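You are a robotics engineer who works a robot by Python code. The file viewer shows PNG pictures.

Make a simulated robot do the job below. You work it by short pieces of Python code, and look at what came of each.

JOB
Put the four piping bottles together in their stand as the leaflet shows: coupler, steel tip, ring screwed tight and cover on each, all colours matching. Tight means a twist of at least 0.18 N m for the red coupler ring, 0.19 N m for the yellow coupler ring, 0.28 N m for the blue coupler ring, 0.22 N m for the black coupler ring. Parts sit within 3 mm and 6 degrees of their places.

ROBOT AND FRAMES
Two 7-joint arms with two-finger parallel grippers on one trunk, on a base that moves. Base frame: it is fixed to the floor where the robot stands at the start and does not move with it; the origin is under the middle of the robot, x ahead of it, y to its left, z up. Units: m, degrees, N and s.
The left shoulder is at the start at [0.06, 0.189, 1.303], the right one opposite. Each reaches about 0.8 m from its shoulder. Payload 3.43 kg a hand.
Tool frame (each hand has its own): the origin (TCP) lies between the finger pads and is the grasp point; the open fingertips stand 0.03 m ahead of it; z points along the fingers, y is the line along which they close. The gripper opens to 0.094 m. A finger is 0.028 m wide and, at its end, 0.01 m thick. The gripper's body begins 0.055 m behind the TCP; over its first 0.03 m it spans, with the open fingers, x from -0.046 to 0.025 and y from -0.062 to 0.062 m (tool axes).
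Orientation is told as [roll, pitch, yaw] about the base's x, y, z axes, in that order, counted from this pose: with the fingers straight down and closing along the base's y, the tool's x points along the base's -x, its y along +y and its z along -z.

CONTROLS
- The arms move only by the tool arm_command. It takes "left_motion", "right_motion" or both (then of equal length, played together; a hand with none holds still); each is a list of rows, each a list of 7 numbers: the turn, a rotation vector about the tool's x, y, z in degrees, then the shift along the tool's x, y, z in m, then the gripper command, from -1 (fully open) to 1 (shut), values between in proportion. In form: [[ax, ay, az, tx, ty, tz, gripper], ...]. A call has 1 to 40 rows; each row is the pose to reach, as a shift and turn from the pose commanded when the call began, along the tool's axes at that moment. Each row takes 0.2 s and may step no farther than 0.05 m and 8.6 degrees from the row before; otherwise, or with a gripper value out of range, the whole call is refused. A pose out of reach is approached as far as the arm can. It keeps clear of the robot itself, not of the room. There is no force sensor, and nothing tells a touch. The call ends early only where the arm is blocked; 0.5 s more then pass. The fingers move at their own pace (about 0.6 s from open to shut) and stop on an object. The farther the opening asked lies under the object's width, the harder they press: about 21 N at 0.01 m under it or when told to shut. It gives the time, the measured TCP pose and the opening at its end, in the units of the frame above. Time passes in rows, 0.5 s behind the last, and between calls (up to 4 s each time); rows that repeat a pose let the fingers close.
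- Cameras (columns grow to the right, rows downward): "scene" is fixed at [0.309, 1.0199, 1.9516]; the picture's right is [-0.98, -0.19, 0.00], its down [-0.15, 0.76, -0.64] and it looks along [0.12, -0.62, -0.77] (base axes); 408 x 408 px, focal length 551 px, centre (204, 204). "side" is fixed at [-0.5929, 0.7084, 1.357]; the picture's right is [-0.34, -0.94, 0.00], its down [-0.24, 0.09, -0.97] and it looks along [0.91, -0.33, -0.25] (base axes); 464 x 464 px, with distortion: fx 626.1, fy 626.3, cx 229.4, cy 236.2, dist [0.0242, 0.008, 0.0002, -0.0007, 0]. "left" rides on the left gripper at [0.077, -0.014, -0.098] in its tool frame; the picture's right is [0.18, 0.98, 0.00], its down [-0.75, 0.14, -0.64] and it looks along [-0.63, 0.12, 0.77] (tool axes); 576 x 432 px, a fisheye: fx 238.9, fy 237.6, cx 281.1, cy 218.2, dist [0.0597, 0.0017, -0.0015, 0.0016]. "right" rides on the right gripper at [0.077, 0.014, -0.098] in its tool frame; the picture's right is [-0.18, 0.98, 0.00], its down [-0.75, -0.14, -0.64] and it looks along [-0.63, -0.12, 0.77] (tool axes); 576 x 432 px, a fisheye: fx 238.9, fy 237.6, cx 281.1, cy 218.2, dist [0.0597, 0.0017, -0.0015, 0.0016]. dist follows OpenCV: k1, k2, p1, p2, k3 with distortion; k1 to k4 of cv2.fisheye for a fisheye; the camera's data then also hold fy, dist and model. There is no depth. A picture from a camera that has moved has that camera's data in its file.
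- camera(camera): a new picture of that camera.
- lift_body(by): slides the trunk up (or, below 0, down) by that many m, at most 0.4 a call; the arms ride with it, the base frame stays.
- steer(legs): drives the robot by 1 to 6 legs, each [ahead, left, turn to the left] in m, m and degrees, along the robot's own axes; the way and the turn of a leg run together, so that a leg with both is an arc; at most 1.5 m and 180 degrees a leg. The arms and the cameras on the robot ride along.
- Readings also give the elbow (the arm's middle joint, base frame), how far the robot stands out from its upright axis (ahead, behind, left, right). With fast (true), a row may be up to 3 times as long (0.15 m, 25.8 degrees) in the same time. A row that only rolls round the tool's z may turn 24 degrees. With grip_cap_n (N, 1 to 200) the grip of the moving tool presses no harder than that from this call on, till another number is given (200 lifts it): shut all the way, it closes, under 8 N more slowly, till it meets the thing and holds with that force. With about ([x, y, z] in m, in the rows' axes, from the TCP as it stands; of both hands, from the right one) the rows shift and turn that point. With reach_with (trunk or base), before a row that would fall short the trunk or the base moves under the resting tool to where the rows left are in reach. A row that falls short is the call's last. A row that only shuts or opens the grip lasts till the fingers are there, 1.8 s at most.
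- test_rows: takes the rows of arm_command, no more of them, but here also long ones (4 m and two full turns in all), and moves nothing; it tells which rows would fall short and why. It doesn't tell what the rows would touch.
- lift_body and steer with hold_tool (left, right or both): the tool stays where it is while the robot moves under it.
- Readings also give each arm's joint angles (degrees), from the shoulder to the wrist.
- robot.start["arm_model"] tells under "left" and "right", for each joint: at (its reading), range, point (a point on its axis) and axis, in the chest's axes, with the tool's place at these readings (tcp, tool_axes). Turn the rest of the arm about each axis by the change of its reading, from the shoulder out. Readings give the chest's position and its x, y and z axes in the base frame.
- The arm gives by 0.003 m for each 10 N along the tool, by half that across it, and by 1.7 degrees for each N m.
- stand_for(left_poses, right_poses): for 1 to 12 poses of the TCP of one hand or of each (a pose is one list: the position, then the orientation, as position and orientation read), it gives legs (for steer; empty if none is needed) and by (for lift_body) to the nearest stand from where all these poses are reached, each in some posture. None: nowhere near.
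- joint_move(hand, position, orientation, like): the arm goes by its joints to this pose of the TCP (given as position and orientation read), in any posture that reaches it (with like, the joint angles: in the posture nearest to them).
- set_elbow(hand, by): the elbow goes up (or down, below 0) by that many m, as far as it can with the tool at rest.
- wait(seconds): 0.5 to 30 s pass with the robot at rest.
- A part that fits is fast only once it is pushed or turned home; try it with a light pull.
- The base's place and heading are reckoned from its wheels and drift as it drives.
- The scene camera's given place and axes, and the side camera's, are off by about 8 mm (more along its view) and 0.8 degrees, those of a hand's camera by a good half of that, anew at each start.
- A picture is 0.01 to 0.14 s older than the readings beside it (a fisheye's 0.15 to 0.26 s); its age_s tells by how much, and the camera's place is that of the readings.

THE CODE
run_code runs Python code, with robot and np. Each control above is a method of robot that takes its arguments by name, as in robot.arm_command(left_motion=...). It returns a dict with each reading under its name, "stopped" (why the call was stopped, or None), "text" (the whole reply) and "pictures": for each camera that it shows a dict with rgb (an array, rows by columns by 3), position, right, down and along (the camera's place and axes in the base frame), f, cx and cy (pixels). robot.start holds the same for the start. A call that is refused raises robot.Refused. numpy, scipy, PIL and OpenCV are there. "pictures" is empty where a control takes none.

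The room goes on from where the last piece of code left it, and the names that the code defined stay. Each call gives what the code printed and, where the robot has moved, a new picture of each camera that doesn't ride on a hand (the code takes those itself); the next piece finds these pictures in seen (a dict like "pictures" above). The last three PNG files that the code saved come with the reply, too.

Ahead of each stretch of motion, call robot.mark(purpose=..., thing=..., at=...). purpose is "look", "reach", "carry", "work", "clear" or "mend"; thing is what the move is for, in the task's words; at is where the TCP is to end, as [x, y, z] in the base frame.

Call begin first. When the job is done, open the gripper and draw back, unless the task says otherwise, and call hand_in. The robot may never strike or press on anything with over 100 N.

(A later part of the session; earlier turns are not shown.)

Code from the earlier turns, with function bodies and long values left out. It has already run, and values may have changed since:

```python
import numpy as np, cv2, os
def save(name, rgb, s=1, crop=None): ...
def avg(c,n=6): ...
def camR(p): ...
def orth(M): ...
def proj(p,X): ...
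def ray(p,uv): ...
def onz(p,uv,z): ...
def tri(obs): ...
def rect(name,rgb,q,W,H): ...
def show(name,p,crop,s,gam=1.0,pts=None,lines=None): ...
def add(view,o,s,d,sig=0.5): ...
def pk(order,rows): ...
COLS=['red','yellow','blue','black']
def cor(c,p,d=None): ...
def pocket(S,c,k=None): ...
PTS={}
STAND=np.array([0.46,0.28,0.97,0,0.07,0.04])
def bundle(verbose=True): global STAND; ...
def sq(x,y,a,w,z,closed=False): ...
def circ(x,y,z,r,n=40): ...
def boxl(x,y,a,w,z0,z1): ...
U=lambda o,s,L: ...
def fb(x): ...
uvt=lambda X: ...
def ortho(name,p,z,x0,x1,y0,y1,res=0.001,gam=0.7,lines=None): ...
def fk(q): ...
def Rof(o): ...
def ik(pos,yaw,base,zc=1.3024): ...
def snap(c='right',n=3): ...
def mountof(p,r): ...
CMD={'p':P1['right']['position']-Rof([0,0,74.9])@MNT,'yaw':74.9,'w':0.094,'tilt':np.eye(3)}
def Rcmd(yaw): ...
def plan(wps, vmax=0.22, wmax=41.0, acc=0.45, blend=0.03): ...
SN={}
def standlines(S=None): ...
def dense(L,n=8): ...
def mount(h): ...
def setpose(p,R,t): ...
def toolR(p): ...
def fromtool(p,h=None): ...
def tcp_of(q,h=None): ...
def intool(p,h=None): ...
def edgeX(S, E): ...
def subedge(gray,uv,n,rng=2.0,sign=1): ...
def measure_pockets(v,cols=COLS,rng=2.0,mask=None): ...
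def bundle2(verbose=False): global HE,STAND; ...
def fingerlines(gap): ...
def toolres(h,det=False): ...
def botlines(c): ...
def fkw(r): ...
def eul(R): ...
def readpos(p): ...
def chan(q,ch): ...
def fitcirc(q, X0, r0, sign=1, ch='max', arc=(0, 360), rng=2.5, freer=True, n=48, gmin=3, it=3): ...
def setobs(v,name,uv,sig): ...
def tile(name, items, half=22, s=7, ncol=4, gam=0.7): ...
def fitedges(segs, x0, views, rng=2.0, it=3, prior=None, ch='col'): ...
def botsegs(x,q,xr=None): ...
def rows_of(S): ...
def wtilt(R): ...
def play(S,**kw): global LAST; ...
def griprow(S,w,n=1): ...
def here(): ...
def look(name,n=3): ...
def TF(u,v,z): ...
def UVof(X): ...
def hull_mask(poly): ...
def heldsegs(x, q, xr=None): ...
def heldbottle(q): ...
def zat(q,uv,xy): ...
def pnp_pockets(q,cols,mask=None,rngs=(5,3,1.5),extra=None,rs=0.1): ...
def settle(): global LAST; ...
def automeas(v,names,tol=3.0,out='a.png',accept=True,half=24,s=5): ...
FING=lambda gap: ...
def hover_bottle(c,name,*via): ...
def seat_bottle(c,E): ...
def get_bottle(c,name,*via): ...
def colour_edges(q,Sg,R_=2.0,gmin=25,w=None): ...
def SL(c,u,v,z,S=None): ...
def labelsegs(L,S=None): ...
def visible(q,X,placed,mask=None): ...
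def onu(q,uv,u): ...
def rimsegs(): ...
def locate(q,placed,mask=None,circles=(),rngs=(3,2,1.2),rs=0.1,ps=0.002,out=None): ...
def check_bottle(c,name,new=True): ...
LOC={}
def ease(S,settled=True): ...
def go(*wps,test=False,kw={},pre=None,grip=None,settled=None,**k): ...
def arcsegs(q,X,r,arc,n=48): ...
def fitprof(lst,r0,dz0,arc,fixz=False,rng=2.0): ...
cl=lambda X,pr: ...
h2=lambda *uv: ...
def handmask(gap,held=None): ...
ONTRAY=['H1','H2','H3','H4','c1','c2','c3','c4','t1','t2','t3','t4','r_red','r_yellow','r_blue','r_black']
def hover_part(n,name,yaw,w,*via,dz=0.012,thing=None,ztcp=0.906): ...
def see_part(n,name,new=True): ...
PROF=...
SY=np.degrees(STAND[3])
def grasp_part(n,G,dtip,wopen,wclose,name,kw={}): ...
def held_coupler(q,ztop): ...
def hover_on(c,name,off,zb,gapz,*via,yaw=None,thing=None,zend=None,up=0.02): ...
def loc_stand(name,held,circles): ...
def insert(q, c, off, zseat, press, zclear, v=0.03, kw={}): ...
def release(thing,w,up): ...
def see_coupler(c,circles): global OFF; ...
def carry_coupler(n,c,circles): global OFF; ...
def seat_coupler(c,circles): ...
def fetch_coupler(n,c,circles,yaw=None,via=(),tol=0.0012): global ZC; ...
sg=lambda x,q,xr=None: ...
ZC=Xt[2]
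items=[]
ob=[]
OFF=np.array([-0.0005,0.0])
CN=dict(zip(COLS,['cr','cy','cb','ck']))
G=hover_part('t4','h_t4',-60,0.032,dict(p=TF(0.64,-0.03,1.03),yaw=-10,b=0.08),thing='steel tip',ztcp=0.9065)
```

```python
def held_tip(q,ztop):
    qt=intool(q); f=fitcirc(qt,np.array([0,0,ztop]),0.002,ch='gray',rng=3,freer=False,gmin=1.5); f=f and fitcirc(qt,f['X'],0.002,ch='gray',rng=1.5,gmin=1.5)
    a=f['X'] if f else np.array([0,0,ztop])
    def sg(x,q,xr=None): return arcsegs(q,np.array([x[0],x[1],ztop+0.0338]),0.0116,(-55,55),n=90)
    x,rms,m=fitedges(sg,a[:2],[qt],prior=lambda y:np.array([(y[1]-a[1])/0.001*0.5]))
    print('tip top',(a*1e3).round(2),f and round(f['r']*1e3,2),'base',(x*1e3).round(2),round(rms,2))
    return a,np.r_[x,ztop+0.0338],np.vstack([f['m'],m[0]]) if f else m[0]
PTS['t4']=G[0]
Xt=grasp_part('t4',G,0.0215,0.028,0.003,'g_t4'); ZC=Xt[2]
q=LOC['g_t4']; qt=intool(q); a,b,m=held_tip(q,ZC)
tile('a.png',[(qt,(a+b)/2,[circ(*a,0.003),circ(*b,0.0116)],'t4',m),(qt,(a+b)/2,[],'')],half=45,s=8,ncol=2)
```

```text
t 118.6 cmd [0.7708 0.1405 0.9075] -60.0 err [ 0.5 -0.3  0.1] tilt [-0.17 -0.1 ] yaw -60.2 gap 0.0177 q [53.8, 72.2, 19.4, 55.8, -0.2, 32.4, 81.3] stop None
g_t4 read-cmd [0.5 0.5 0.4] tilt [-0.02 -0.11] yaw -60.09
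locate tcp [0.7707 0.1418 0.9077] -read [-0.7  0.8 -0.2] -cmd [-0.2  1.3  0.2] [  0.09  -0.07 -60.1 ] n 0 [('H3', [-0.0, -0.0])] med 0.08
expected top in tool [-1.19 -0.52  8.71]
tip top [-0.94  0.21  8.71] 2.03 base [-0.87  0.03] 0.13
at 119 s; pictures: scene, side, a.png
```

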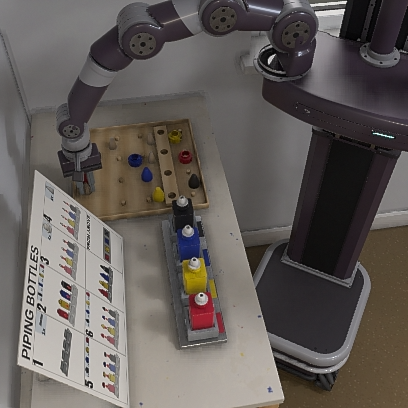

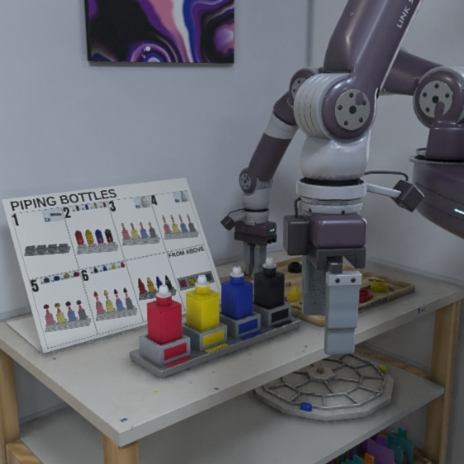

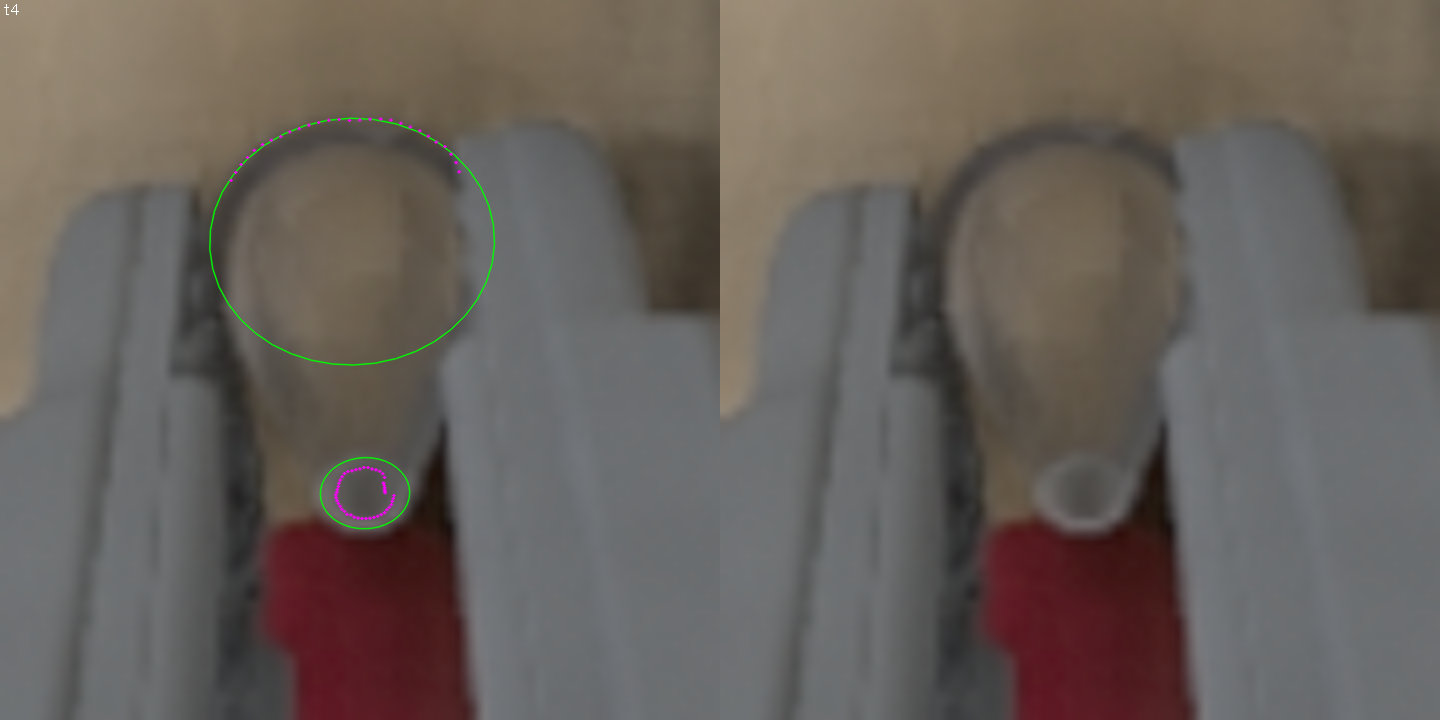

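```python
for c in COLS: PTS['n_'+c]=np.r_[PTS[CN[c]][:2],0.9857]
HT=[(0.005,0.005),(0.013,0.043)]
def carry_tip(n,c,circles,*via):
    global OFF
    a,b,m=held_tip(LOC['g_'+n],ZC); OFF=np.array([0.5*(a[0]+b[0]),0.0])
    CMD['p']=0.5*(CMD['p']+tcp_of(LOC['g_'+n])[0])
    hover_on(c,'pt_'+c,OFF,ZC+0.0338,0.019,dict(d=[0,0,0.065],b=0.04),*via,thing='steel tip',zend=0.017,up=0.016)
    see_tip(c,circles)
def see_tip(c,circles):
    global OFF
    q=loc_stand('pt_'+c,HT,circles); a,b,m=held_tip(q,ZC); OFF=np.array([0.7*b[0]+0.3*a[0],0.0])
    t,Rt=tcp_of(q); N=(PTS['n_'+c]-t)@Rt; print('neck in tool',(N*1e3).round(2)); qt=intool(q)
    tile('b.png',[(qt,b-[0,0,0.008],[circ(*a,0.003),circ(*b,0.0116),(circ(*(N-[0,0,0.0014]),0.013),(255,255,0))],c,m),(qt,b-[0,0,0.008],[],'')],half=45,s=7,ncol=2)
carry_tip('t4','red',['cy','cb'],dict(p=TF(0.635,0.03,1.065),yaw=0,b=0.1))
show('a.png',snap('side'),(135,245,200,320),12,0.8)
```

```text
tip top [-0.94  0.21  8.71] 2.03 base [-0.87  0.03] 0.13
t 123.8 cmd [0.4104 0.4673 1.0472] 20.1 err [0.3 0.2 0.5] tilt [ 0.03 -0.09] yaw 19.7 gap 0.0177 q [-4.6, 54.9, 17.2, 63.0, -0.1, 44.6, 59.8] stop None
pt_red read-cmd [0.5 1.  0.3] tilt [ 0.07 -0.05] yaw 19.79
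locate tcp [0.4097 0.4691 1.0479] -read [-1.3  0.9  0.3] -cmd [-0.8  1.8  0.7] [ 0.02 -0.13 19.77] n 137 [('cy', [0.2, 0.0]), ('cb', [-0.1, -0.1]), ('H2', [-0.1, -0.0]), ('H3', [0.1, -0.0])] med 0.43
tip top [-0.53 -0.57  8.71] 2.64 base [-1.3  -0.06] 0.13
neck in tool [-0.87 -1.99 62.18]
at 124 s; pictures: scene, side, b.png, a.png
```

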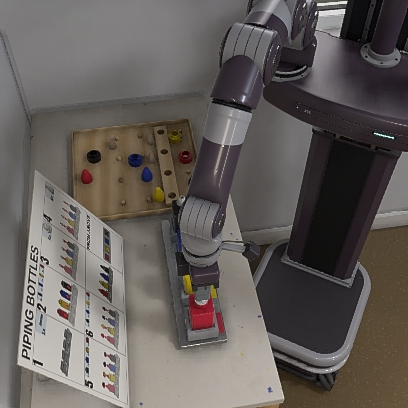

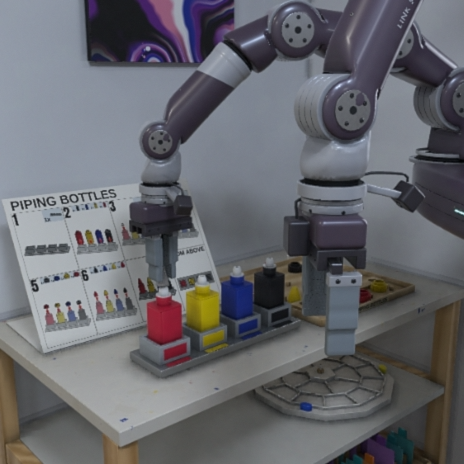

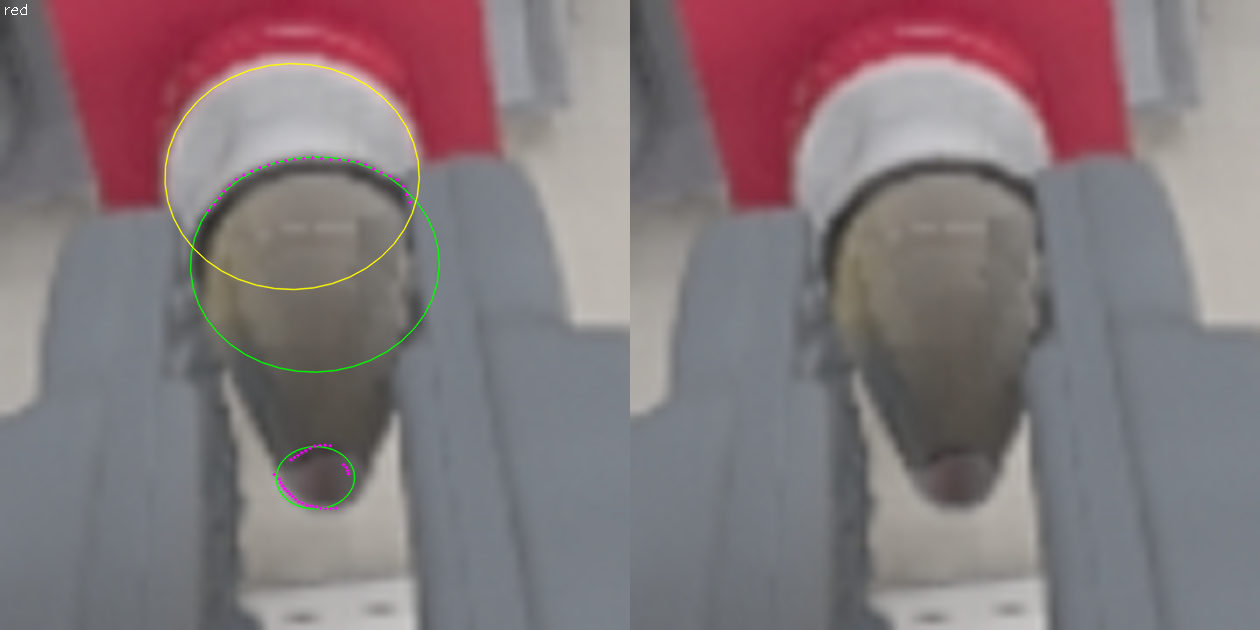

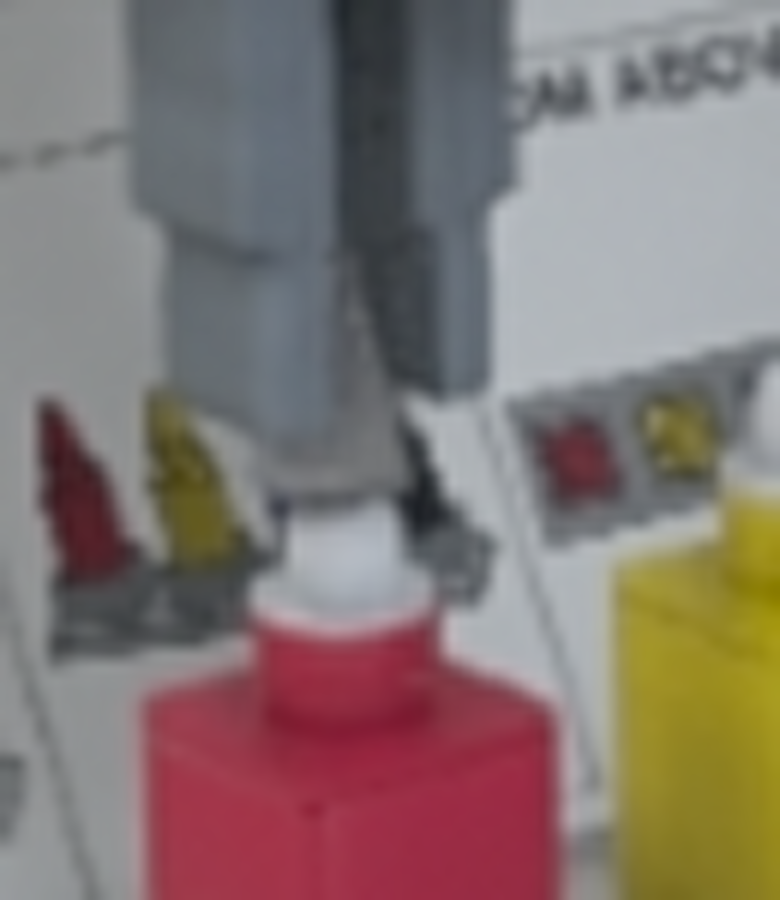

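```python
def seat_tip(c,circles):
    robot.mark(purpose='carry',thing='steel tip',at=[float(v) for v in PTS['n_'+c]+[0,0,ZC+0.0358]])
    insert(LOC['pt_'+c],c,OFF,ZC+0.0358,0.002,0.004,v=0.04)
    look('it_'+c); q=loc_stand('it_'+c,HT,circles); a,b,m=held_tip(q,ZC)
    t,Rt=tcp_of(q); N=(PTS['n_'+c]-t)@Rt; print('neck in tool',(N*1e3).round(2),'gap under base',((N[2]-ZC-0.0358)*1e3).round(2))
    assert N[2]-ZC-0.0358<0.0012
    release('steel tip',0.032,0.038)
    look('ut_'+c); q=loc_stand('ut_'+c,[(0.014,0.03),(0.014,0.08)],circles)
    X=PTS['n_'+c]+[0,0,0.0358]; f=fitcirc(q,X,0.002,ch='gray',rng=3,gmin=1.5); e=UVof(f['X'])-UVof(X); print('placed',e*1e3,f['r'])
    tile('c.png',[(q,X-[0,0,0.022],cl(X,PROF['t']),c,f['m']),(q,X-[0,0,0.022],[],'')],half=45,s=6,ncol=2)
    CMD['p']=0.5*(CMD['p']+tcp_of(q)[0]); assert np.linalg.norm(e)<0.0022
    return f['X']
PTS['tr']=seat_tip('red',['cy','cb'])
show('a.png',snap('side'),(135,245,200,320),12,0.8)
```

```text
shift [ 0.48 -1.94  0.  ] drop 19.7
t 125.1 cmd [0.4102 0.4672 1.0282] 20.1 err [ 0.7 -2.7  1.6] tilt [ 0.16 -0.15] yaw 19.7 gap 0.0177 q [-4.5, 57.0, 17.7, 62.0, -0.2, 43.0, 59.7] stop None
it_red read-cmd [ 1.5 -1.4  1.7] tilt [ 0.22 -0.15] yaw 19.69
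locate tcp [0.4115 0.467  1.0307] -read [-0.1  1.2  0.9] -cmd [ 1.4 -0.2  2.5] [ 0.03 -0.17 19.76] n 137 [('cy', [0.1, 0.1]), ('cb', [0.0, -0.1]), ('H2', [-0.1, -0.1]), ('H3', [0.1, 0.0])] med 0.45
tip top [0.47 0.05 8.71] 1.94 base [-1.44 -0.18] 0.17
neck in tool [ 0.14  0.68 45.05] gap under base 0.54
t 126.7 cmd [0.4102 0.4672 1.0662] 20.1 err [ 0.9 -1.8 -2.7] tilt [-0.12 -0.26] yaw 20.0 gap 0.0316 q [-4.5, 52.4, 17.1, 64.4, -0.2, 45.9, 59.6] stop None
ut_red read-cmd [ 1.2 -1.2 -2.4] tilt [ 0.01 -0.1 ] yaw 20.02
locate tcp [0.4111 0.4665 1.064 ] -read [-0.3  0.6  0.3] -cmd [ 1.  -0.6 -2.2] [ 0.   -0.18 20.07] n 135 [('cy', [-0.0, 0.0]), ('cb', [-0.0, -0.1]), ('H1', [-0.1, 0.0]), ('H2', [0.0, -0.0]), ('H3', [0.0, -0.1])] med 0.4
placed [ 1.43770186 -0.66209221] 0.00223427341897399
at 127 s; pictures: scene, side, c.png, a.png
```

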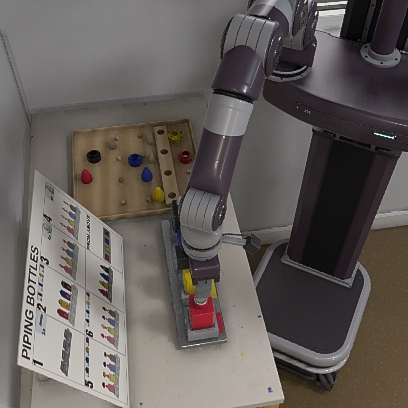

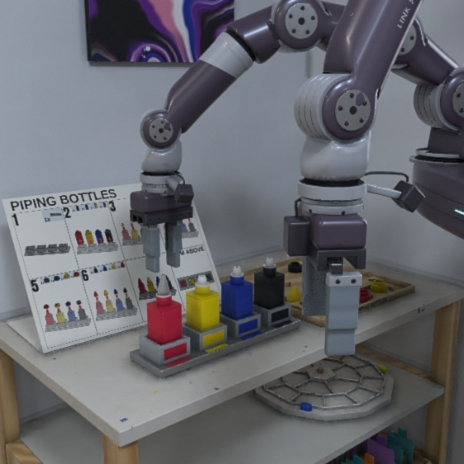

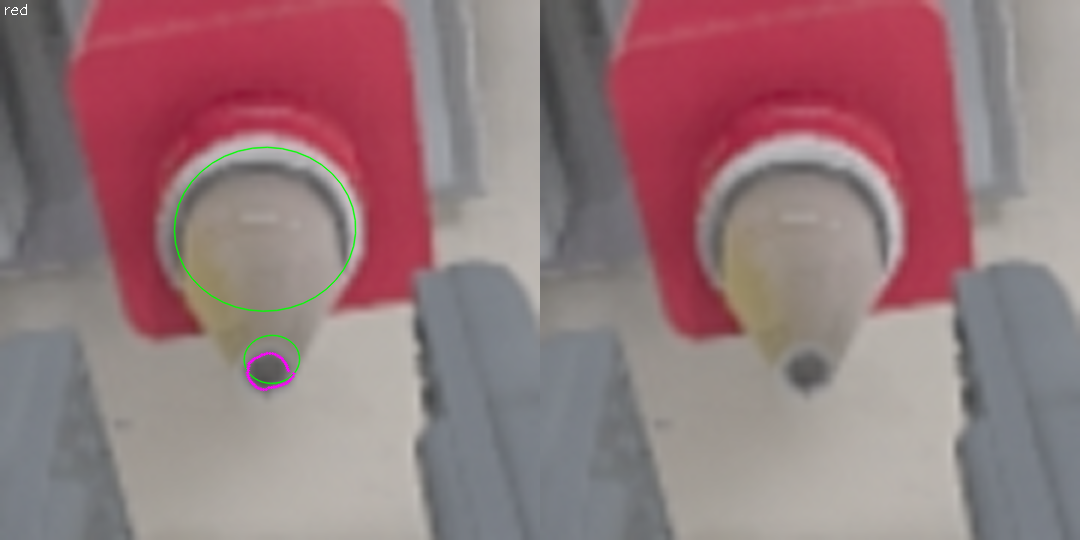

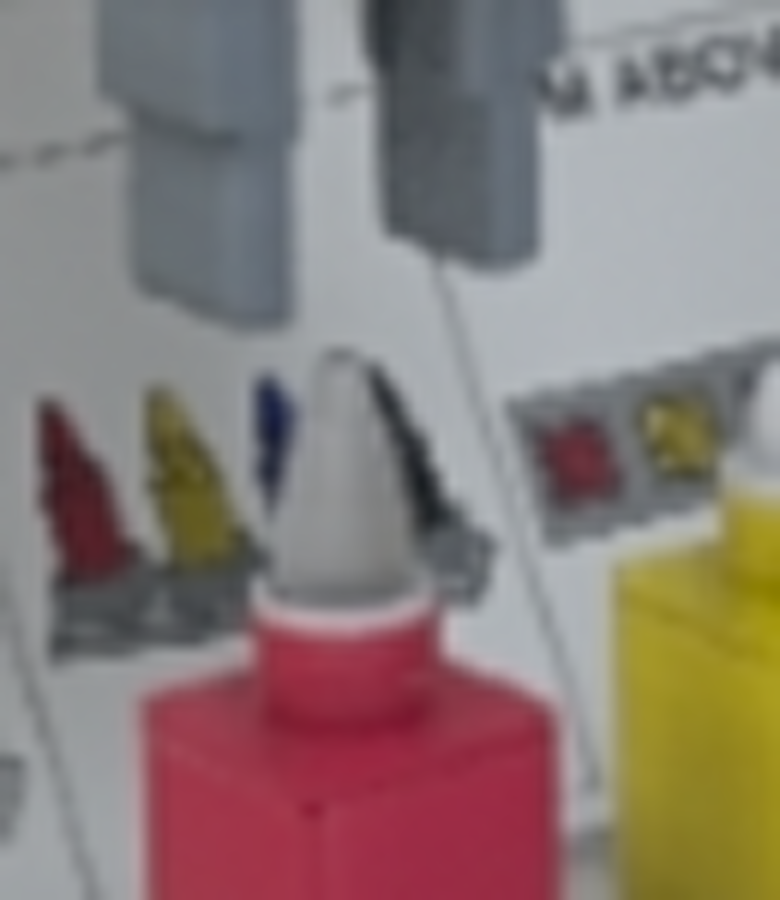

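```python
def fetch_tip(n,c,circles,via_in,via_out):
    global ZC
    G=hover_part(n,'h_'+n,SY,0.032,*via_in,thing='steel tip',ztcp=0.9075)
    assert np.linalg.norm(G[0]-PTS[n])<0.0015
    PTS[n]=G[0]; Xt=grasp_part(n,G,0.0215,0.028,0.003,'g_'+n); ZC=Xt[2]; assert 0.015<LAST['right_finger_gap']<0.02
    carry_tip(n,c,circles,*via_out)
CMD['p']=CMD['p']+[0,0,0.0005]
fetch_tip('t3','yellow',['cb','ck'],[dict(p=TF(0.62,0.05,1.06),b=0.1)],[dict(p=TF(0.60,0.04,1.065),b=0.1)])
X,e=tri([(LOC[v],fitcirc(LOC[v],PTS['tr'],0.002,ch='gray',rng=2.5,gmin=1.5)['uv']) for v in ['ut_red','pt_yellow']]); print(((UVof(X)-UVof(pocket(STAND,'red')))*1e3).round(2),X[2].round(4),e)
```

```text
t 131.7 cmd [ 0.753  -0.0311  0.9412] 20.1 err [ 0.9 -1.7  0.3] tilt [-0.06 -0.13] yaw 20.0 gap 0.0316 q [74.8, 56.2, 29.1, 70.8, 0.1, 23.7, -20.0] stop None
h_t3 read-cmd [ 0.5 -0.7  0.4] tilt [-0.01 -0.09] yaw 20.0
locate tcp [ 0.7543 -0.0324  0.9413] -read [ 0.8 -0.5 -0.2] -cmd [ 1.3 -1.2  0.2] [-0.05 -0.08 20.  ] n 0 [('r_blue', [-0.0, 0.0])] med 0.04
t3 moved [-0.33  0.13  0.  ] r 2.2 rms 0.12 in tool [ 1.12  1.87 42.15]
t 133.2 cmd [ 0.7527 -0.031   0.9077] 20.1 err [-0.   0.6 -0.4] tilt [-0.22  0.03] yaw 20.0 gap 0.017 q [74.4, 62.2, 28.8, 66.6, -0.3, 22.5, -19.3] stop None
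g_t3 read-cmd [-0.6  1.2 -0.1] tilt [-0.11  0.16] yaw 20.03
locate tcp [ 0.7517 -0.0291  0.9079] -read [-0.4  0.7  0.4] -cmd [-1.   1.9  0.2] [-0.04  0.19 20.02] n 0 [('r_blue', [0.0, -0.0])] med 0.03
expected top in tool [-0.32 -2.16  8.73]
tip top [-0.7  -0.46  8.73] 1.87 base [-0.82  0.39] 0.13
t 138.1 cmd [0.4399 0.3881 1.0472] 20.1 err [ 1.  -3.1 -1. ] tilt [-0.09 -0.03] yaw 20.0 gap 0.017 q [1.3, 40.2, 27.6, 80.1, 0.2, 32.1, 53.4] stop None
pt_yellow read-cmd [ 1. -2. -1.] tilt [-0.17  0.19] yaw 19.89
locate tcp [0.4404 0.3892 1.0481] -read [-0.5  3.1  1.9] -cmd [0.5 1.1 0.8] [-0.05  0.11 20.07] n 138 [('cb', [-0.0, -0.1]), ('ck', [-0.0, 0.0]), ('H1', [-0.0, -0.0]), ('H2', [-0.1, -0.2]), ('H3', [0.0, -0.2])] med 0.43
tip top [-1.23  0.45  8.73] 1.97 base [-0.99  0.21] 0.06
neck in tool [-6.000e-02 -8.200e-01  6.236e+01]
[ 1.31 -0.85] 1.0217 [[-0.0, -0.0], [0.0, 0.0]]
at 138 s; pictures: scene, side, a.png, b.png
```

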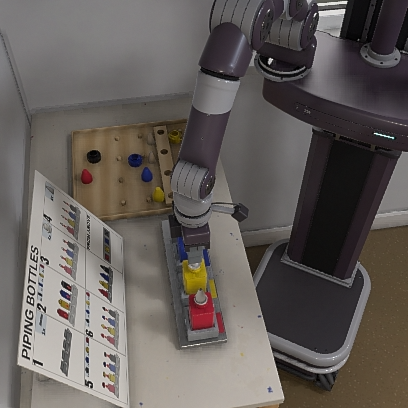

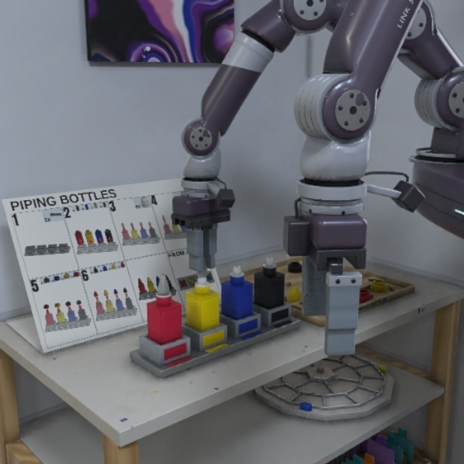

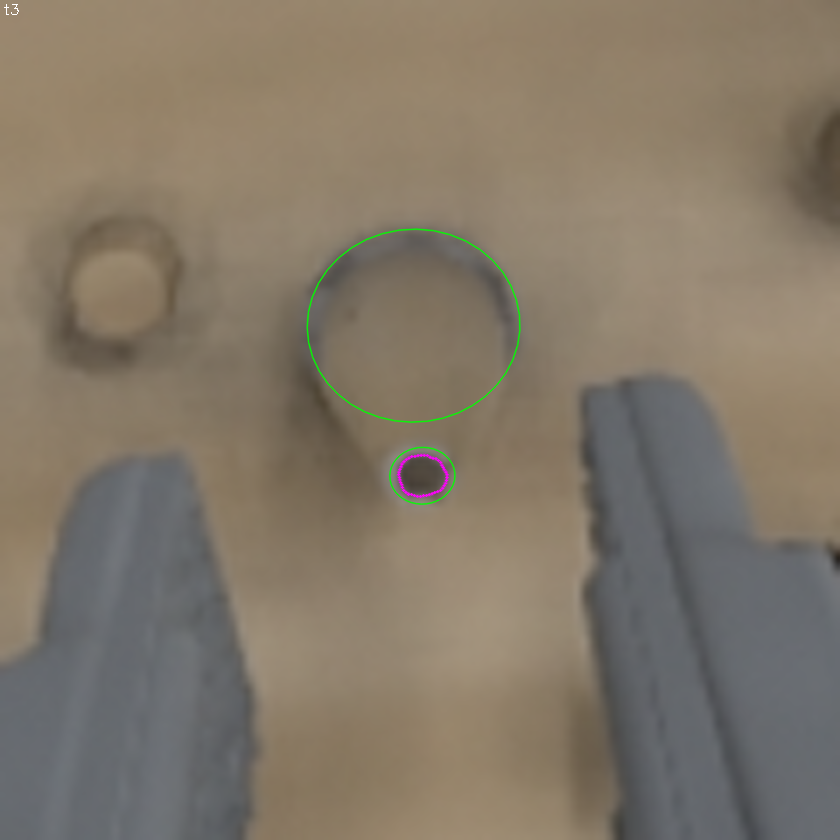

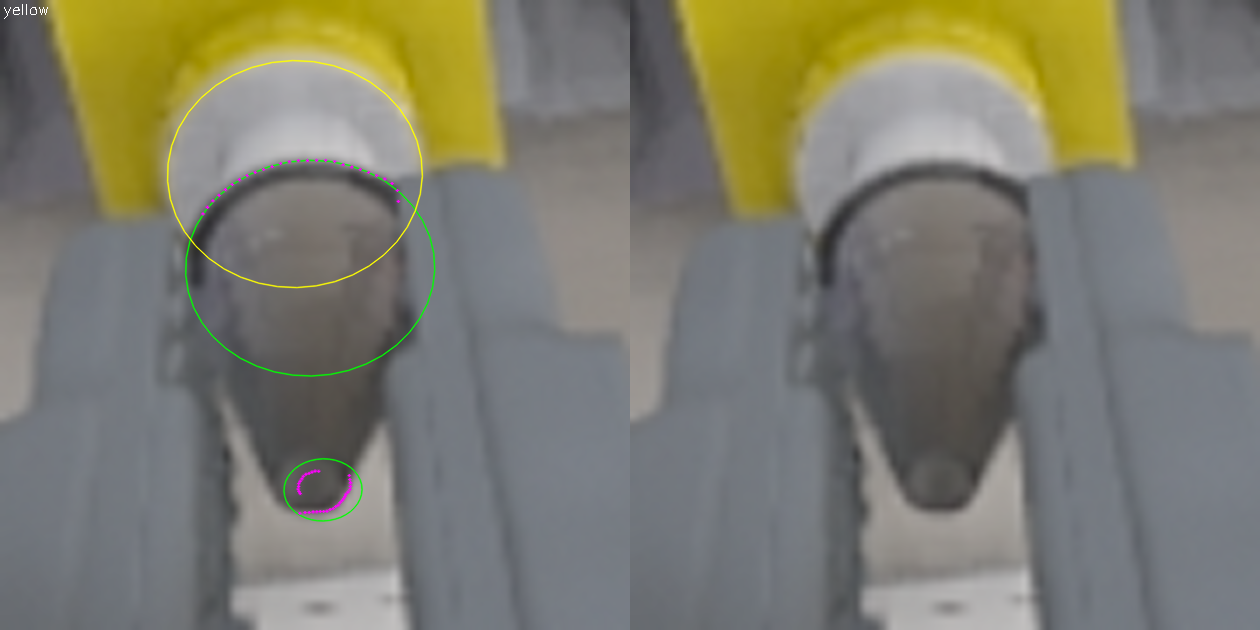

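```python
def damp(d):
    n=np.linalg.norm(d); return d*(max(0.68*n,n-0.001)/max(n,1e-9))
def insert(q,c,off,zseat,press,zclear,v=0.03,kw={}):
    t,Rt=tcp_of(q); N=(PTS['n_'+c]-t)@Rt; CMD['p']=t.copy()
    d=Rt@np.r_[N[:2]-off[:2],0]; d[2]=0; dd=damp(d); drop=N[2]-zseat+press; print('shift',(d*1e3).round(2),'drop',round(drop*1e3,1))
    CMD['p']=CMD['p']+(d-dd)
    return go(dict(d=dd+[0,0,-zclear],v=0.025,b=0.001),dict(d=[0,0,-(drop-zclear)],v=v),kw=kw)
def grasp_part(n,G,dtip,wopen,wclose,name,kw={}):
    X,t=G; d=(X-t)*[1,1,0]; CMD['p']=t+d-damp(d); P_=np.r_[X[:2],X[2]-dtip+0.03]
    go(dict(p=np.r_[P_[:2],X[2]+0.032],b=0.004,v=0.08),dict(p=P_,w=wopen,v=0.08),grip=wclose,kw=kw)
    if n in ONTRAY: ONTRAY.remove(n)
    q=look(name); q=locate(q,COLS,handmask(LAST['right_finger_gap'],[(0.02,0.02),(0.02,0.04)]),circles=ONTRAY,rngs=(3,2,1.5),ps=0.0015); LOC[name]=q
    t,Rt=tcp_of(q); Xt=(X-t)@Rt; print('expected top in tool',(Xt*1e3).round(2)); return Xt
PTS['ty']=seat_tip('yellow',['cb','ck'])
fetch_tip('t2','blue',['ck'],[dict(p=TF(0.585,0.0,1.06),b=0.1)],[dict(p=TF(0.575,-0.04,1.065),b=0.1)])
```

```text
shift [-0.66 -1.11  0.  ] drop 19.8
t 139.2 cmd [0.4397 0.388  1.0282] 20.1 err [ 0.6 -1.9  1.5] tilt [-0.19 -0.07] yaw 20.1 gap 0.0173 q [1.2, 42.5, 28.1, 78.7, 0.0, 30.6, 53.7] stop None
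it_yellow read-cmd [ 1.  -1.2  1.9] tilt [-0.08 -0.01] yaw 20.03
locate tcp [0.4398 0.3869 1.0311] -read [-0.9  0.   1. ] -cmd [ 0.1 -1.1  2.9] [-0.13  0.06 20.08] n 138 [('cb', [-0.1, 0.0]), ('ck', [0.2, 0.1]), ('H1', [-0.3, -0.3]), ('H2', [-0.1, -0.3]), ('H3', [-0.1, -0.4])] med 0.45
tip top [-1.07 -0.93  8.73] 1.99 base [-1.09 -0.17] 0.19
neck in tool [-1.27  1.13 45.41] gap under base 0.89
t 141.0 cmd [0.4397 0.388  1.0662] 20.1 err [-1.2 -2.8 -1.1] tilt [-0.19 -0.07] yaw 20.1 gap 0.0319 q [1.1, 37.6, 27.1, 81.4, -0.1, 34.0, 53.9] stop None
ut_yellow read-cmd [-0.7 -1.8 -1.1] tilt [-0.14  0.06] yaw 20.03
locate tcp [0.4389 0.3868 1.0656] -read [-0.1  0.5  0.5] -cmd [-0.8 -1.3 -0.6] [-1.100e-01 -1.000e-02  2.004e+01] n 136 [('cb', [-0.1, -0.0]), ('ck', [0.0, -0.1]), ('H1', [-0.3, -0.2]), ('H2', [-0.1, -0.2]), ('H3', [-0.1, -0.2])] med 0.44
placed [ 0.28966045 -1.06162093] 0.00249188734567444
t 145.6 cmd [0.6342 0.0014 0.9411] 20.1 err [-1.3 -1.5 -1.9] tilt [-0.22  0.03] yaw 20.1 gap 0.0319 q [68.7, 41.0, 44.2, 91.4, -1.4, 3.4, -12.3] stop None
h_t2 read-cmd [-0.7 -0.6 -1.6] tilt [-0.06  0.05] yaw 20.0
locate tcp [6.341e-01 5.000e-04 9.396e-01] -read [ 0.6 -0.3  0.2] -cmd [-0.1 -0.9 -1.5] [-0.19  0.07 20.05] n 0 [('H1', [0.0, 0.1]), ('H2', [0.0, -0.1]), ('H3', [-0.1, 0.1]), ('H4', [-0.1, -0.0]), ('t1', [0.1, 0.0]), ('r_yellow', [-0.1, -0.3]), ('r_blue', [0.1, 0.1])] med 0.42
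t2 moved [-0.25  0.05  0.  ] r 2.1 rms 0.03 in tool [-0.22  1.03 40.52]
t 147.3 cmd [0.6339 0.0014 0.9076] 20.1 err [-0.5 -0.6 -0.8] tilt [-0.2   0.25] yaw 19.9 gap 0.0175 q [68.7, 46.0, 46.3, 85.2, -3.1, 2.7, -10.7] stop None
g_t2 read-cmd [ 0.  -0.6  0.2] tilt [-0.26  0.35] yaw 19.99
locate tcp [0.6341 0.0013 0.9082] -read [0.1 0.5 0.4] -cmd [ 0.2 -0.2  0.6] [-0.24  0.43 20.03] n 0 [('H1', [0.0, 0.0]), ('H2', [-0.0, -0.0]), ('H3', [0.0, 0.1]), ('H4', [-0.1, -0.1]), ('t1', [0.1, 0.2]), ('r_yellow', [-0.1, -0.5])] med 0.31
expected top in tool [0.03 0.26 9.1 ]
tip top [-0.07  0.08  9.1 ] 2.12 base [-0.01 -0.09] 0.13
t 151.5 cmd [0.4701 0.3086 1.0476] 20.1 err [ 0.9 -1.3  0.1] tilt [ 0.03 -0.09] yaw 20.0 gap 0.0175 q [9.1, 28.7, 35.9, 92.5, 0.0, 22.8, 45.8] stop None
pt_blue read-cmd [ 0.8 -0.5  0.5] tilt [-0.02 -0.03] yaw 19.99
locate tcp [0.4703 0.3087 1.048 ] -read [-0.6  0.6 -0.1] -cmd [0.2 0.1 0.4] [-0.   -0.09 20.02] n 130 [('ck', [-0.1, 0.0]), ('H1', [-0.0, -0.0]), ('H2', [-0.0, -0.2]), ('H3', [-0.1, -0.1]), ('H4', [-0.1, -0.2])] med 0.52
tip top [-1.22 -0.06  9.1 ] 2.23 base [-0.65 -0.07] 0.07
neck in tool [ 0.26 -0.07 62.34]
at 152 s; pictures: scene, side, c.png, a.png, b.png
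```

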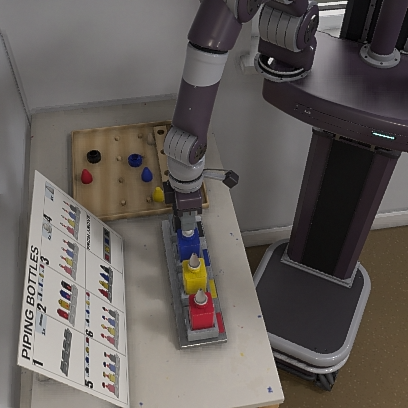

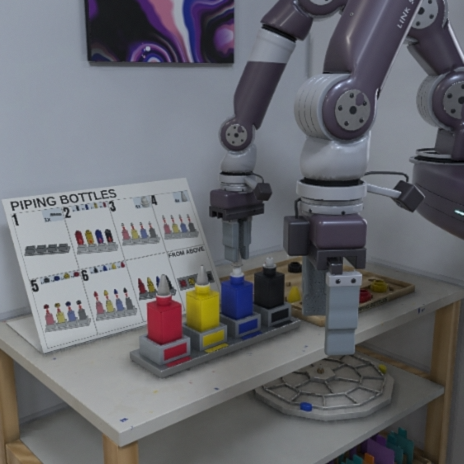

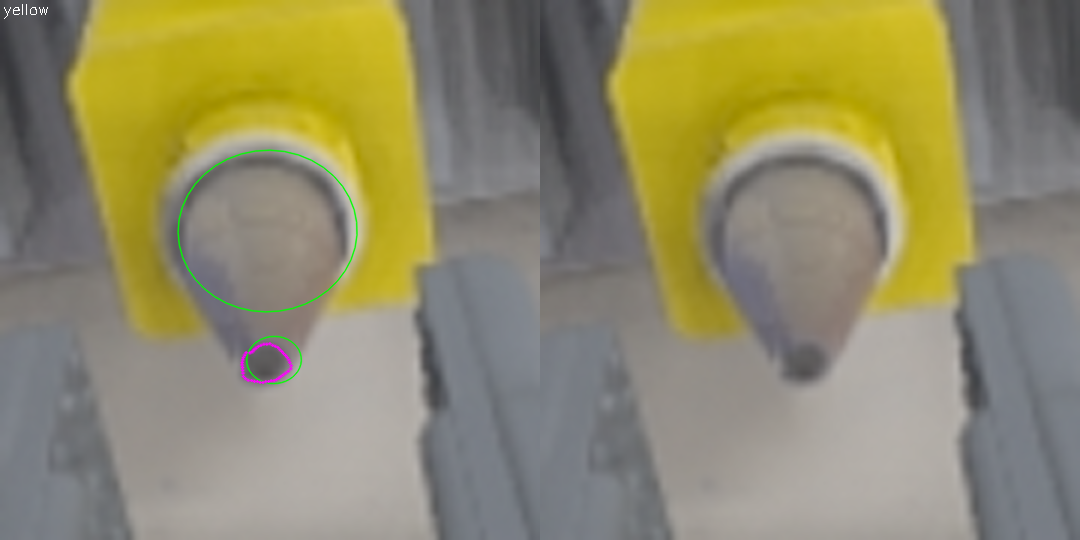

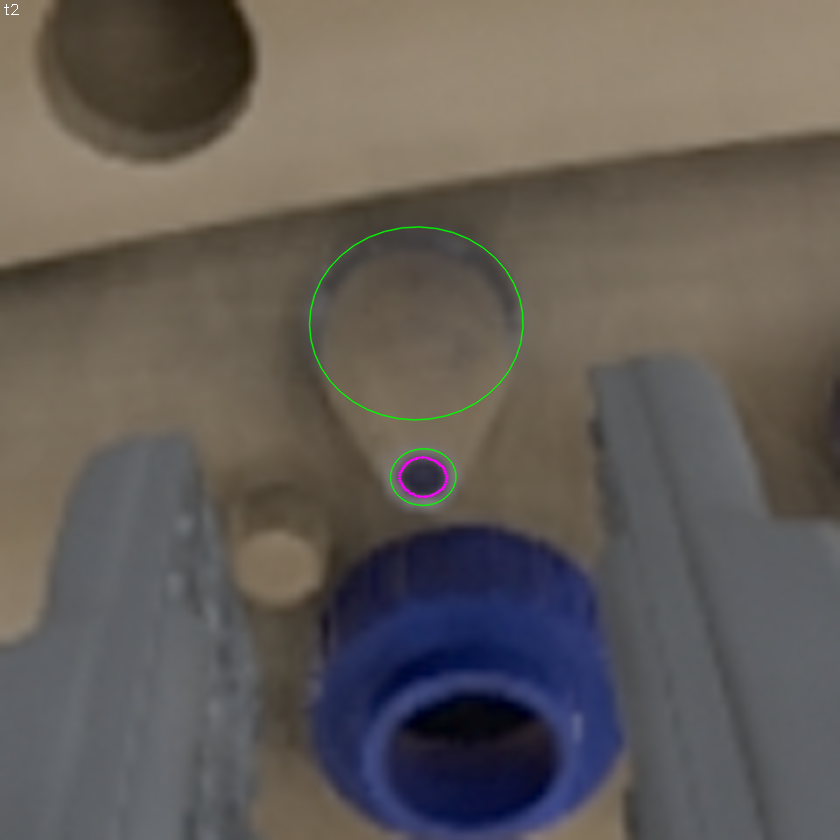

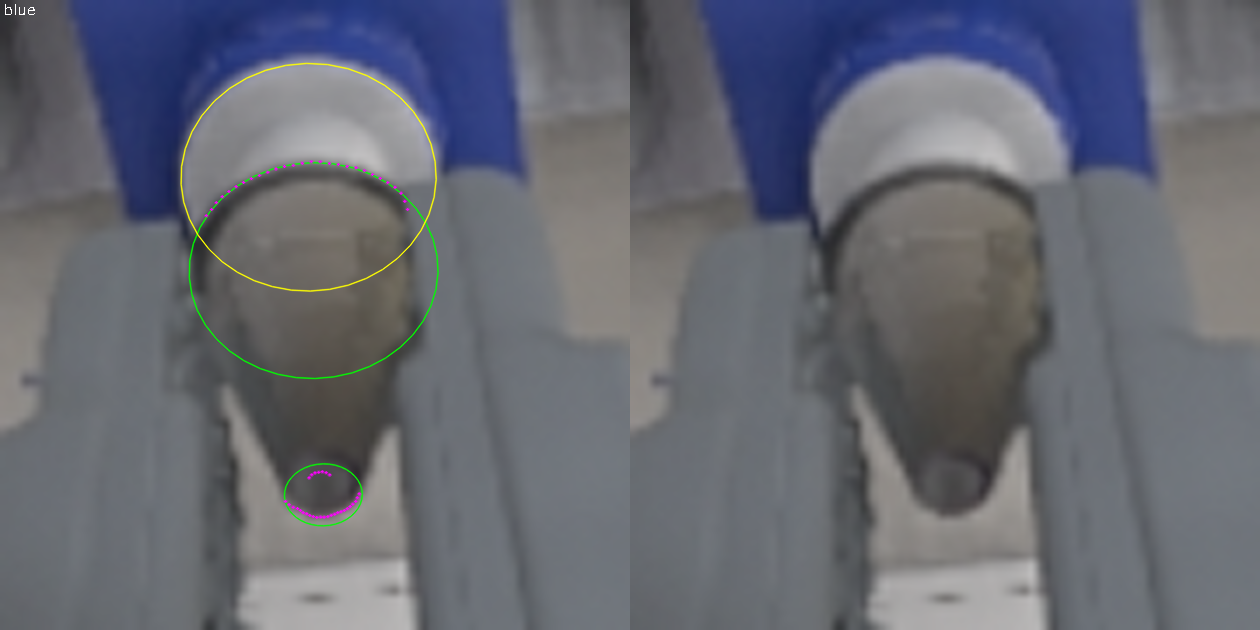

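```python
OFF=np.array([-0.0004,0.0])
PTS['tb']=seat_tip('blue',['ck'])
fetch_tip('t1','black',[],[dict(p=TF(0.58,-0.06,1.06),b=0.1)],[dict(p=TF(0.57,-0.10,1.065),b=0.1)])
```

```text
shift [-0.59 -0.3   0.  ] drop 19.4
t 152.7 cmd [0.4697 0.3084 1.0286] 20.1 err [ 0.8 -1.4  0.8] tilt [ 0.16 -0.15] yaw 20.0 gap 0.0174 q [9.1, 31.2, 36.7, 91.0, 0.0, 20.8, 45.8] stop None
it_blue read-cmd [ 0.6 -1.1  1.7] tilt [ 0.1  -0.05] yaw 19.98
locate tcp [0.4706 0.3084 1.031 ] -read [0.3 1.1 0.7] -cmd [ 0.9 -0.   2.4] [ 0.03 -0.1  20.01] n 131 [('ck', [0.1, 0.1]), ('H1', [-0.1, -0.0]), ('H2', [-0.0, -0.1]), ('H3', [-0.0, -0.2]), ('H4', [-0.0, -0.2])] med 0.51
tip top [-0.81 -0.95  9.1 ] 2.05 base [-0.86 -0.26] 0.25
neck in tool [ 0.4   0.3  45.31] gap under base 0.41
t 154.2 cmd [0.4697 0.3084 1.0666] 20.1 err [ 0.3 -0.1 -0. ] tilt [ 0.26 -0.12] yaw 20.0 gap 0.0327 q [9.0, 26.0, 34.9, 93.8, -0.1, 25.0, 46.0] stop None
ut_blue read-cmd [-0.3  0.1  0.7] tilt [ 0.12 -0.1 ] yaw 20.01
locate tcp [0.4704 0.3083 1.0648] -read [ 1.  -0.3 -2.5] -cmd [ 0.7 -0.1 -1.8] [ 0.16 -0.29 20.  ] n 136 [('ck', [-0.1, -0.1]), ('H1', [-0.2, -0.1]), ('H2', [-0.1, -0.1]), ('H3', [0.0, -0.1]), ('H4', [0.0, -0.1])] med 0.47
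placed [1.29027212 0.11769466] 0.0025838611992412878
t 158.1 cmd [ 0.6536 -0.0681  0.9414] 20.1 err [ 2.1 -2.1  1.5] tilt [ 0.22 -0.03] yaw 20.0 gap 0.0327 q [81.1, 41.1, 43.9, 86.8, 0.9, 8.0, -27.1] stop None
h_t1 read-cmd [ 2.  -1.4  2. ] tilt [0.13 0.05] yaw 19.98
locate tcp [ 0.655  -0.0686  0.9436] -read [-0.6  0.8  0.2] -cmd [ 1.4 -0.6  2.2] [ 0.12 -0.11 20.05] n 0 [('H1', [0.3, 0.0]), ('H2', [0.1, 0.0]), ('H3', [-0.1, 0.0]), ('r_red', [-0.2, -0.0]), ('r_yellow', [-0.2, -0.2]), ('r_blue', [0.2, 0.1])] med 0.58
t1 moved [-0.03 -0.46  0.  ] r 2.18 rms 0.13 in tool [ 1.38  0.5  44.17]
t 159.7 cmd [ 0.6535 -0.0685  0.9079] 20.1 err [-1.4  0.2  0.5] tilt [-0.01  0.32] yaw 20.1 gap 0.0174 q [80.8, 47.7, 44.5, 82.2, 0.3, 5.8, -26.2] stop None
g_t1 read-cmd [-1.3  1.1  0.8] tilt [0.05 0.16] yaw 20.08
locate tcp [ 0.6523 -0.0669  0.909 ] -read [0.  0.6 0.3] -cmd [-1.2  1.6  1.1] [ 0.06  0.08 20.12] n 0 [('H1', [0.2, 0.1]), ('H2', [0.0, 0.0]), ('H3', [-0.3, 0.1]), ('r_yellow', [-0.2, -0.4]), ('r_blue', [0.1, 0.0])] med 0.39
expected top in tool [-0.62 -1.96  9.58]
tip top [-1.18 -0.38  9.58] 2.21 base [-1.15 -0.42] 0.61
t 164.0 cmd [0.4985 0.2273 1.0481] 20.1 err [-0.   0.8 -2.3] tilt [0.03 0.22] yaw 19.8 gap 0.0174 q [20.0, 21.1, 41.0, 103.2, 0.8, 14.7, 34.3] stop None
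pt_black read-cmd [ 0.3  0.5 -1.9] tilt [0.05 0.14] yaw 19.95
locate tcp [0.4983 0.2284 1.0463] -read [-0.6  0.5  0.1] -cmd [-0.3  1.  -1.8] [ 0.06  0.12 20.  ] n 133 [('H1', [-0.1, -0.1]), ('H2', [-0.2, -0.2]), ('H3', [-0.1, -0.2]), ('H4', [-0.0, -0.3])] med 0.48
tip top [-1.97  0.35  9.58] 2.07 base [-1.59  0.25] 0.13
neck in tool [-1.19 -1.11 60.6 ]
at 164 s; pictures: scene, side, c.png, a.png, b.png
```

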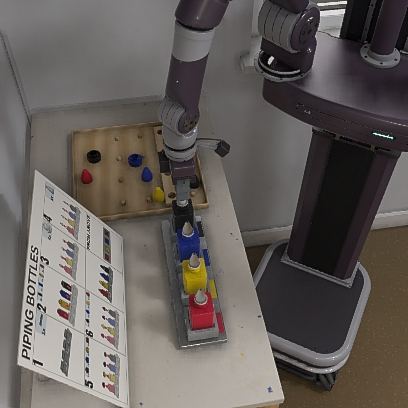

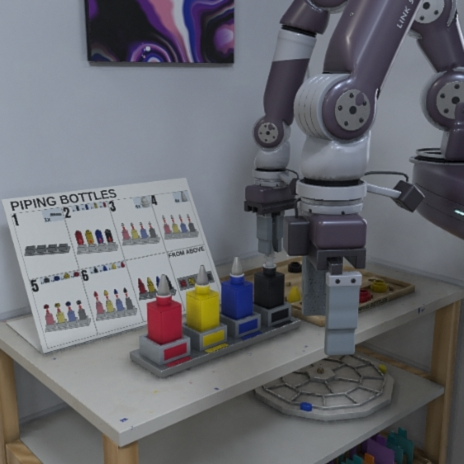

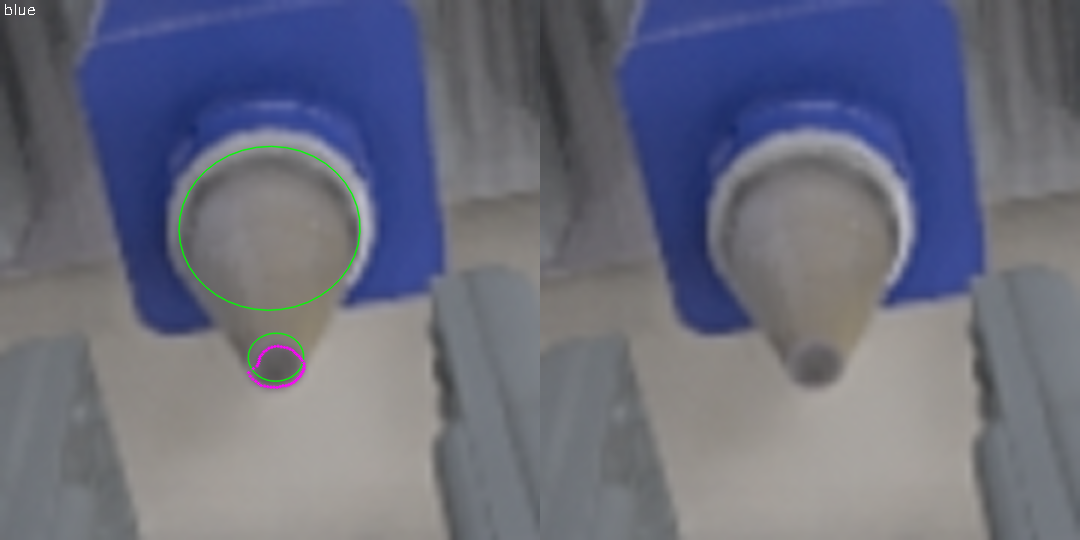

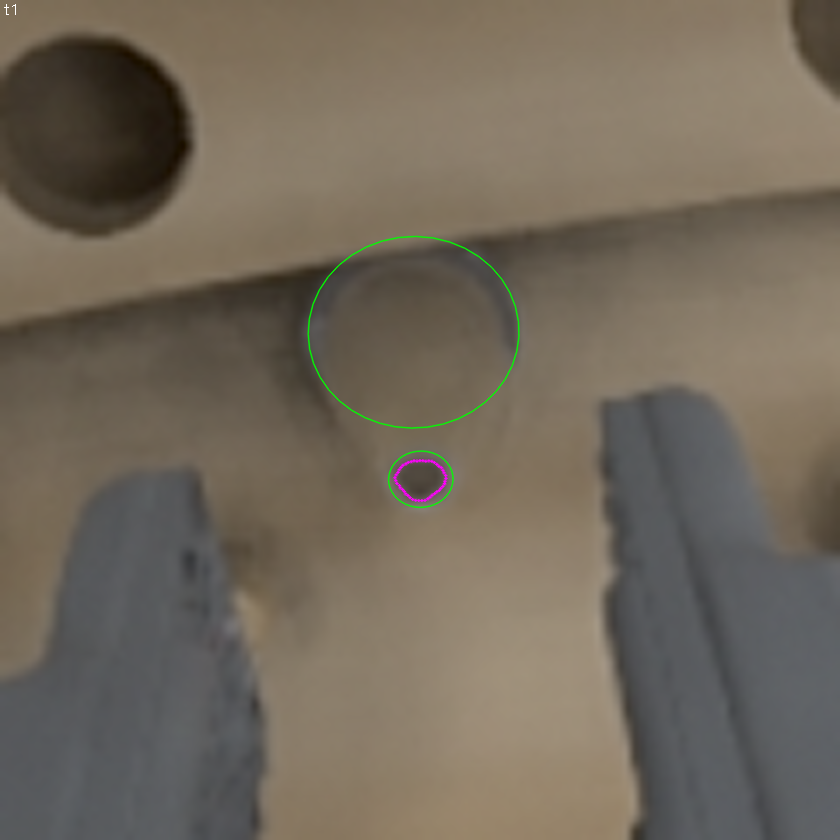

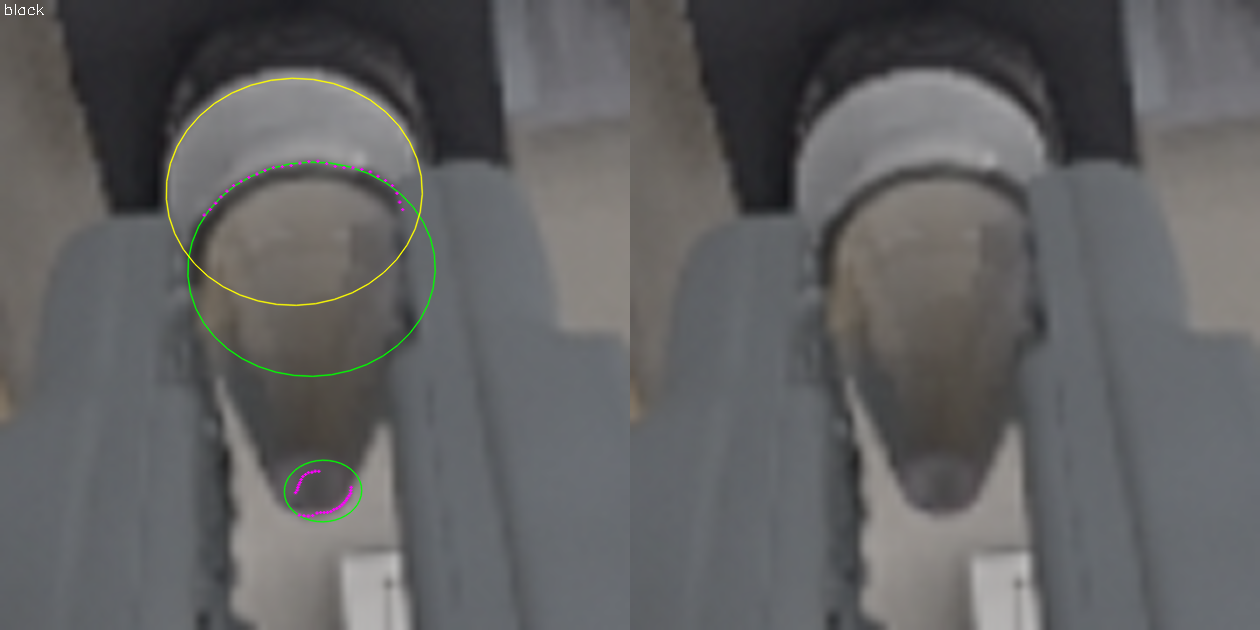

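```python
OFF=np.array([-0.0014,0.0])
PTS['tk']=seat_tip('black',[])
show('a.png',snap('side'),(135,230,305,330),8,0.7)
save('b.png',SN['ut_black']['rgb'],2)
```

```text
shift [ 0.18 -1.12  0.  ] drop 17.2
t 165.0 cmd [0.4985 0.2273 1.0291] 20.1 err [ 0.2 -1.3  1.9] tilt [0.09 0.03] yaw 20.1 gap 0.017 q [19.9, 23.5, 42.1, 101.8, 0.5, 12.5, 34.5] stop None
it_black read-cmd [-0.5 -1.3  1.6] tilt [0.13 0.09] yaw 19.85
locate tcp [0.4983 0.2268 1.0313] -read [0.3 0.8 0.6] -cmd [-0.2 -0.5  2.3] [4.000e-02 1.000e-02 1.999e+01] n 131 [('H1', [-0.2, -0.1]), ('H2', [-0.1, -0.2]), ('H3', [-0.1, -0.2]), ('H4', [-0.1, -0.2])] med 0.47
tip top [-2.21  0.21  9.58] 2.04 base [-3.6   0.06] 0.22
neck in tool [-1.59  0.45 45.64] gap under base 0.27
t 166.7 cmd [0.4985 0.2273 1.0671] 20.1 err [-0.1 -0.9  1.1] tilt [ 0. -0.] yaw 20.1 gap 0.0322 q [19.9, 17.7, 39.6, 105.2, 0.2, 17.4, 34.8] stop None
ut_black read-cmd [0.1 0.2 0.8] tilt [0.1  0.05] yaw 20.01
locate tcp [0.4985 0.2265 1.0674] -read [-0.  -1.  -0.5] -cmd [ 0.  -0.8  0.3] [ 3.000e-02 -1.000e-02  2.002e+01] n 128 [('H1', [-0.0, -0.0]), ('H2', [-0.1, -0.1]), ('H3', [-0.1, -0.1]), ('H4', [-0.1, -0.1])] med 0.38
placed [-0.16466976  0.22496224] 0.0028880048317993833
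at 167 s; pictures: scene, side, c.png, a.png, b.png
```

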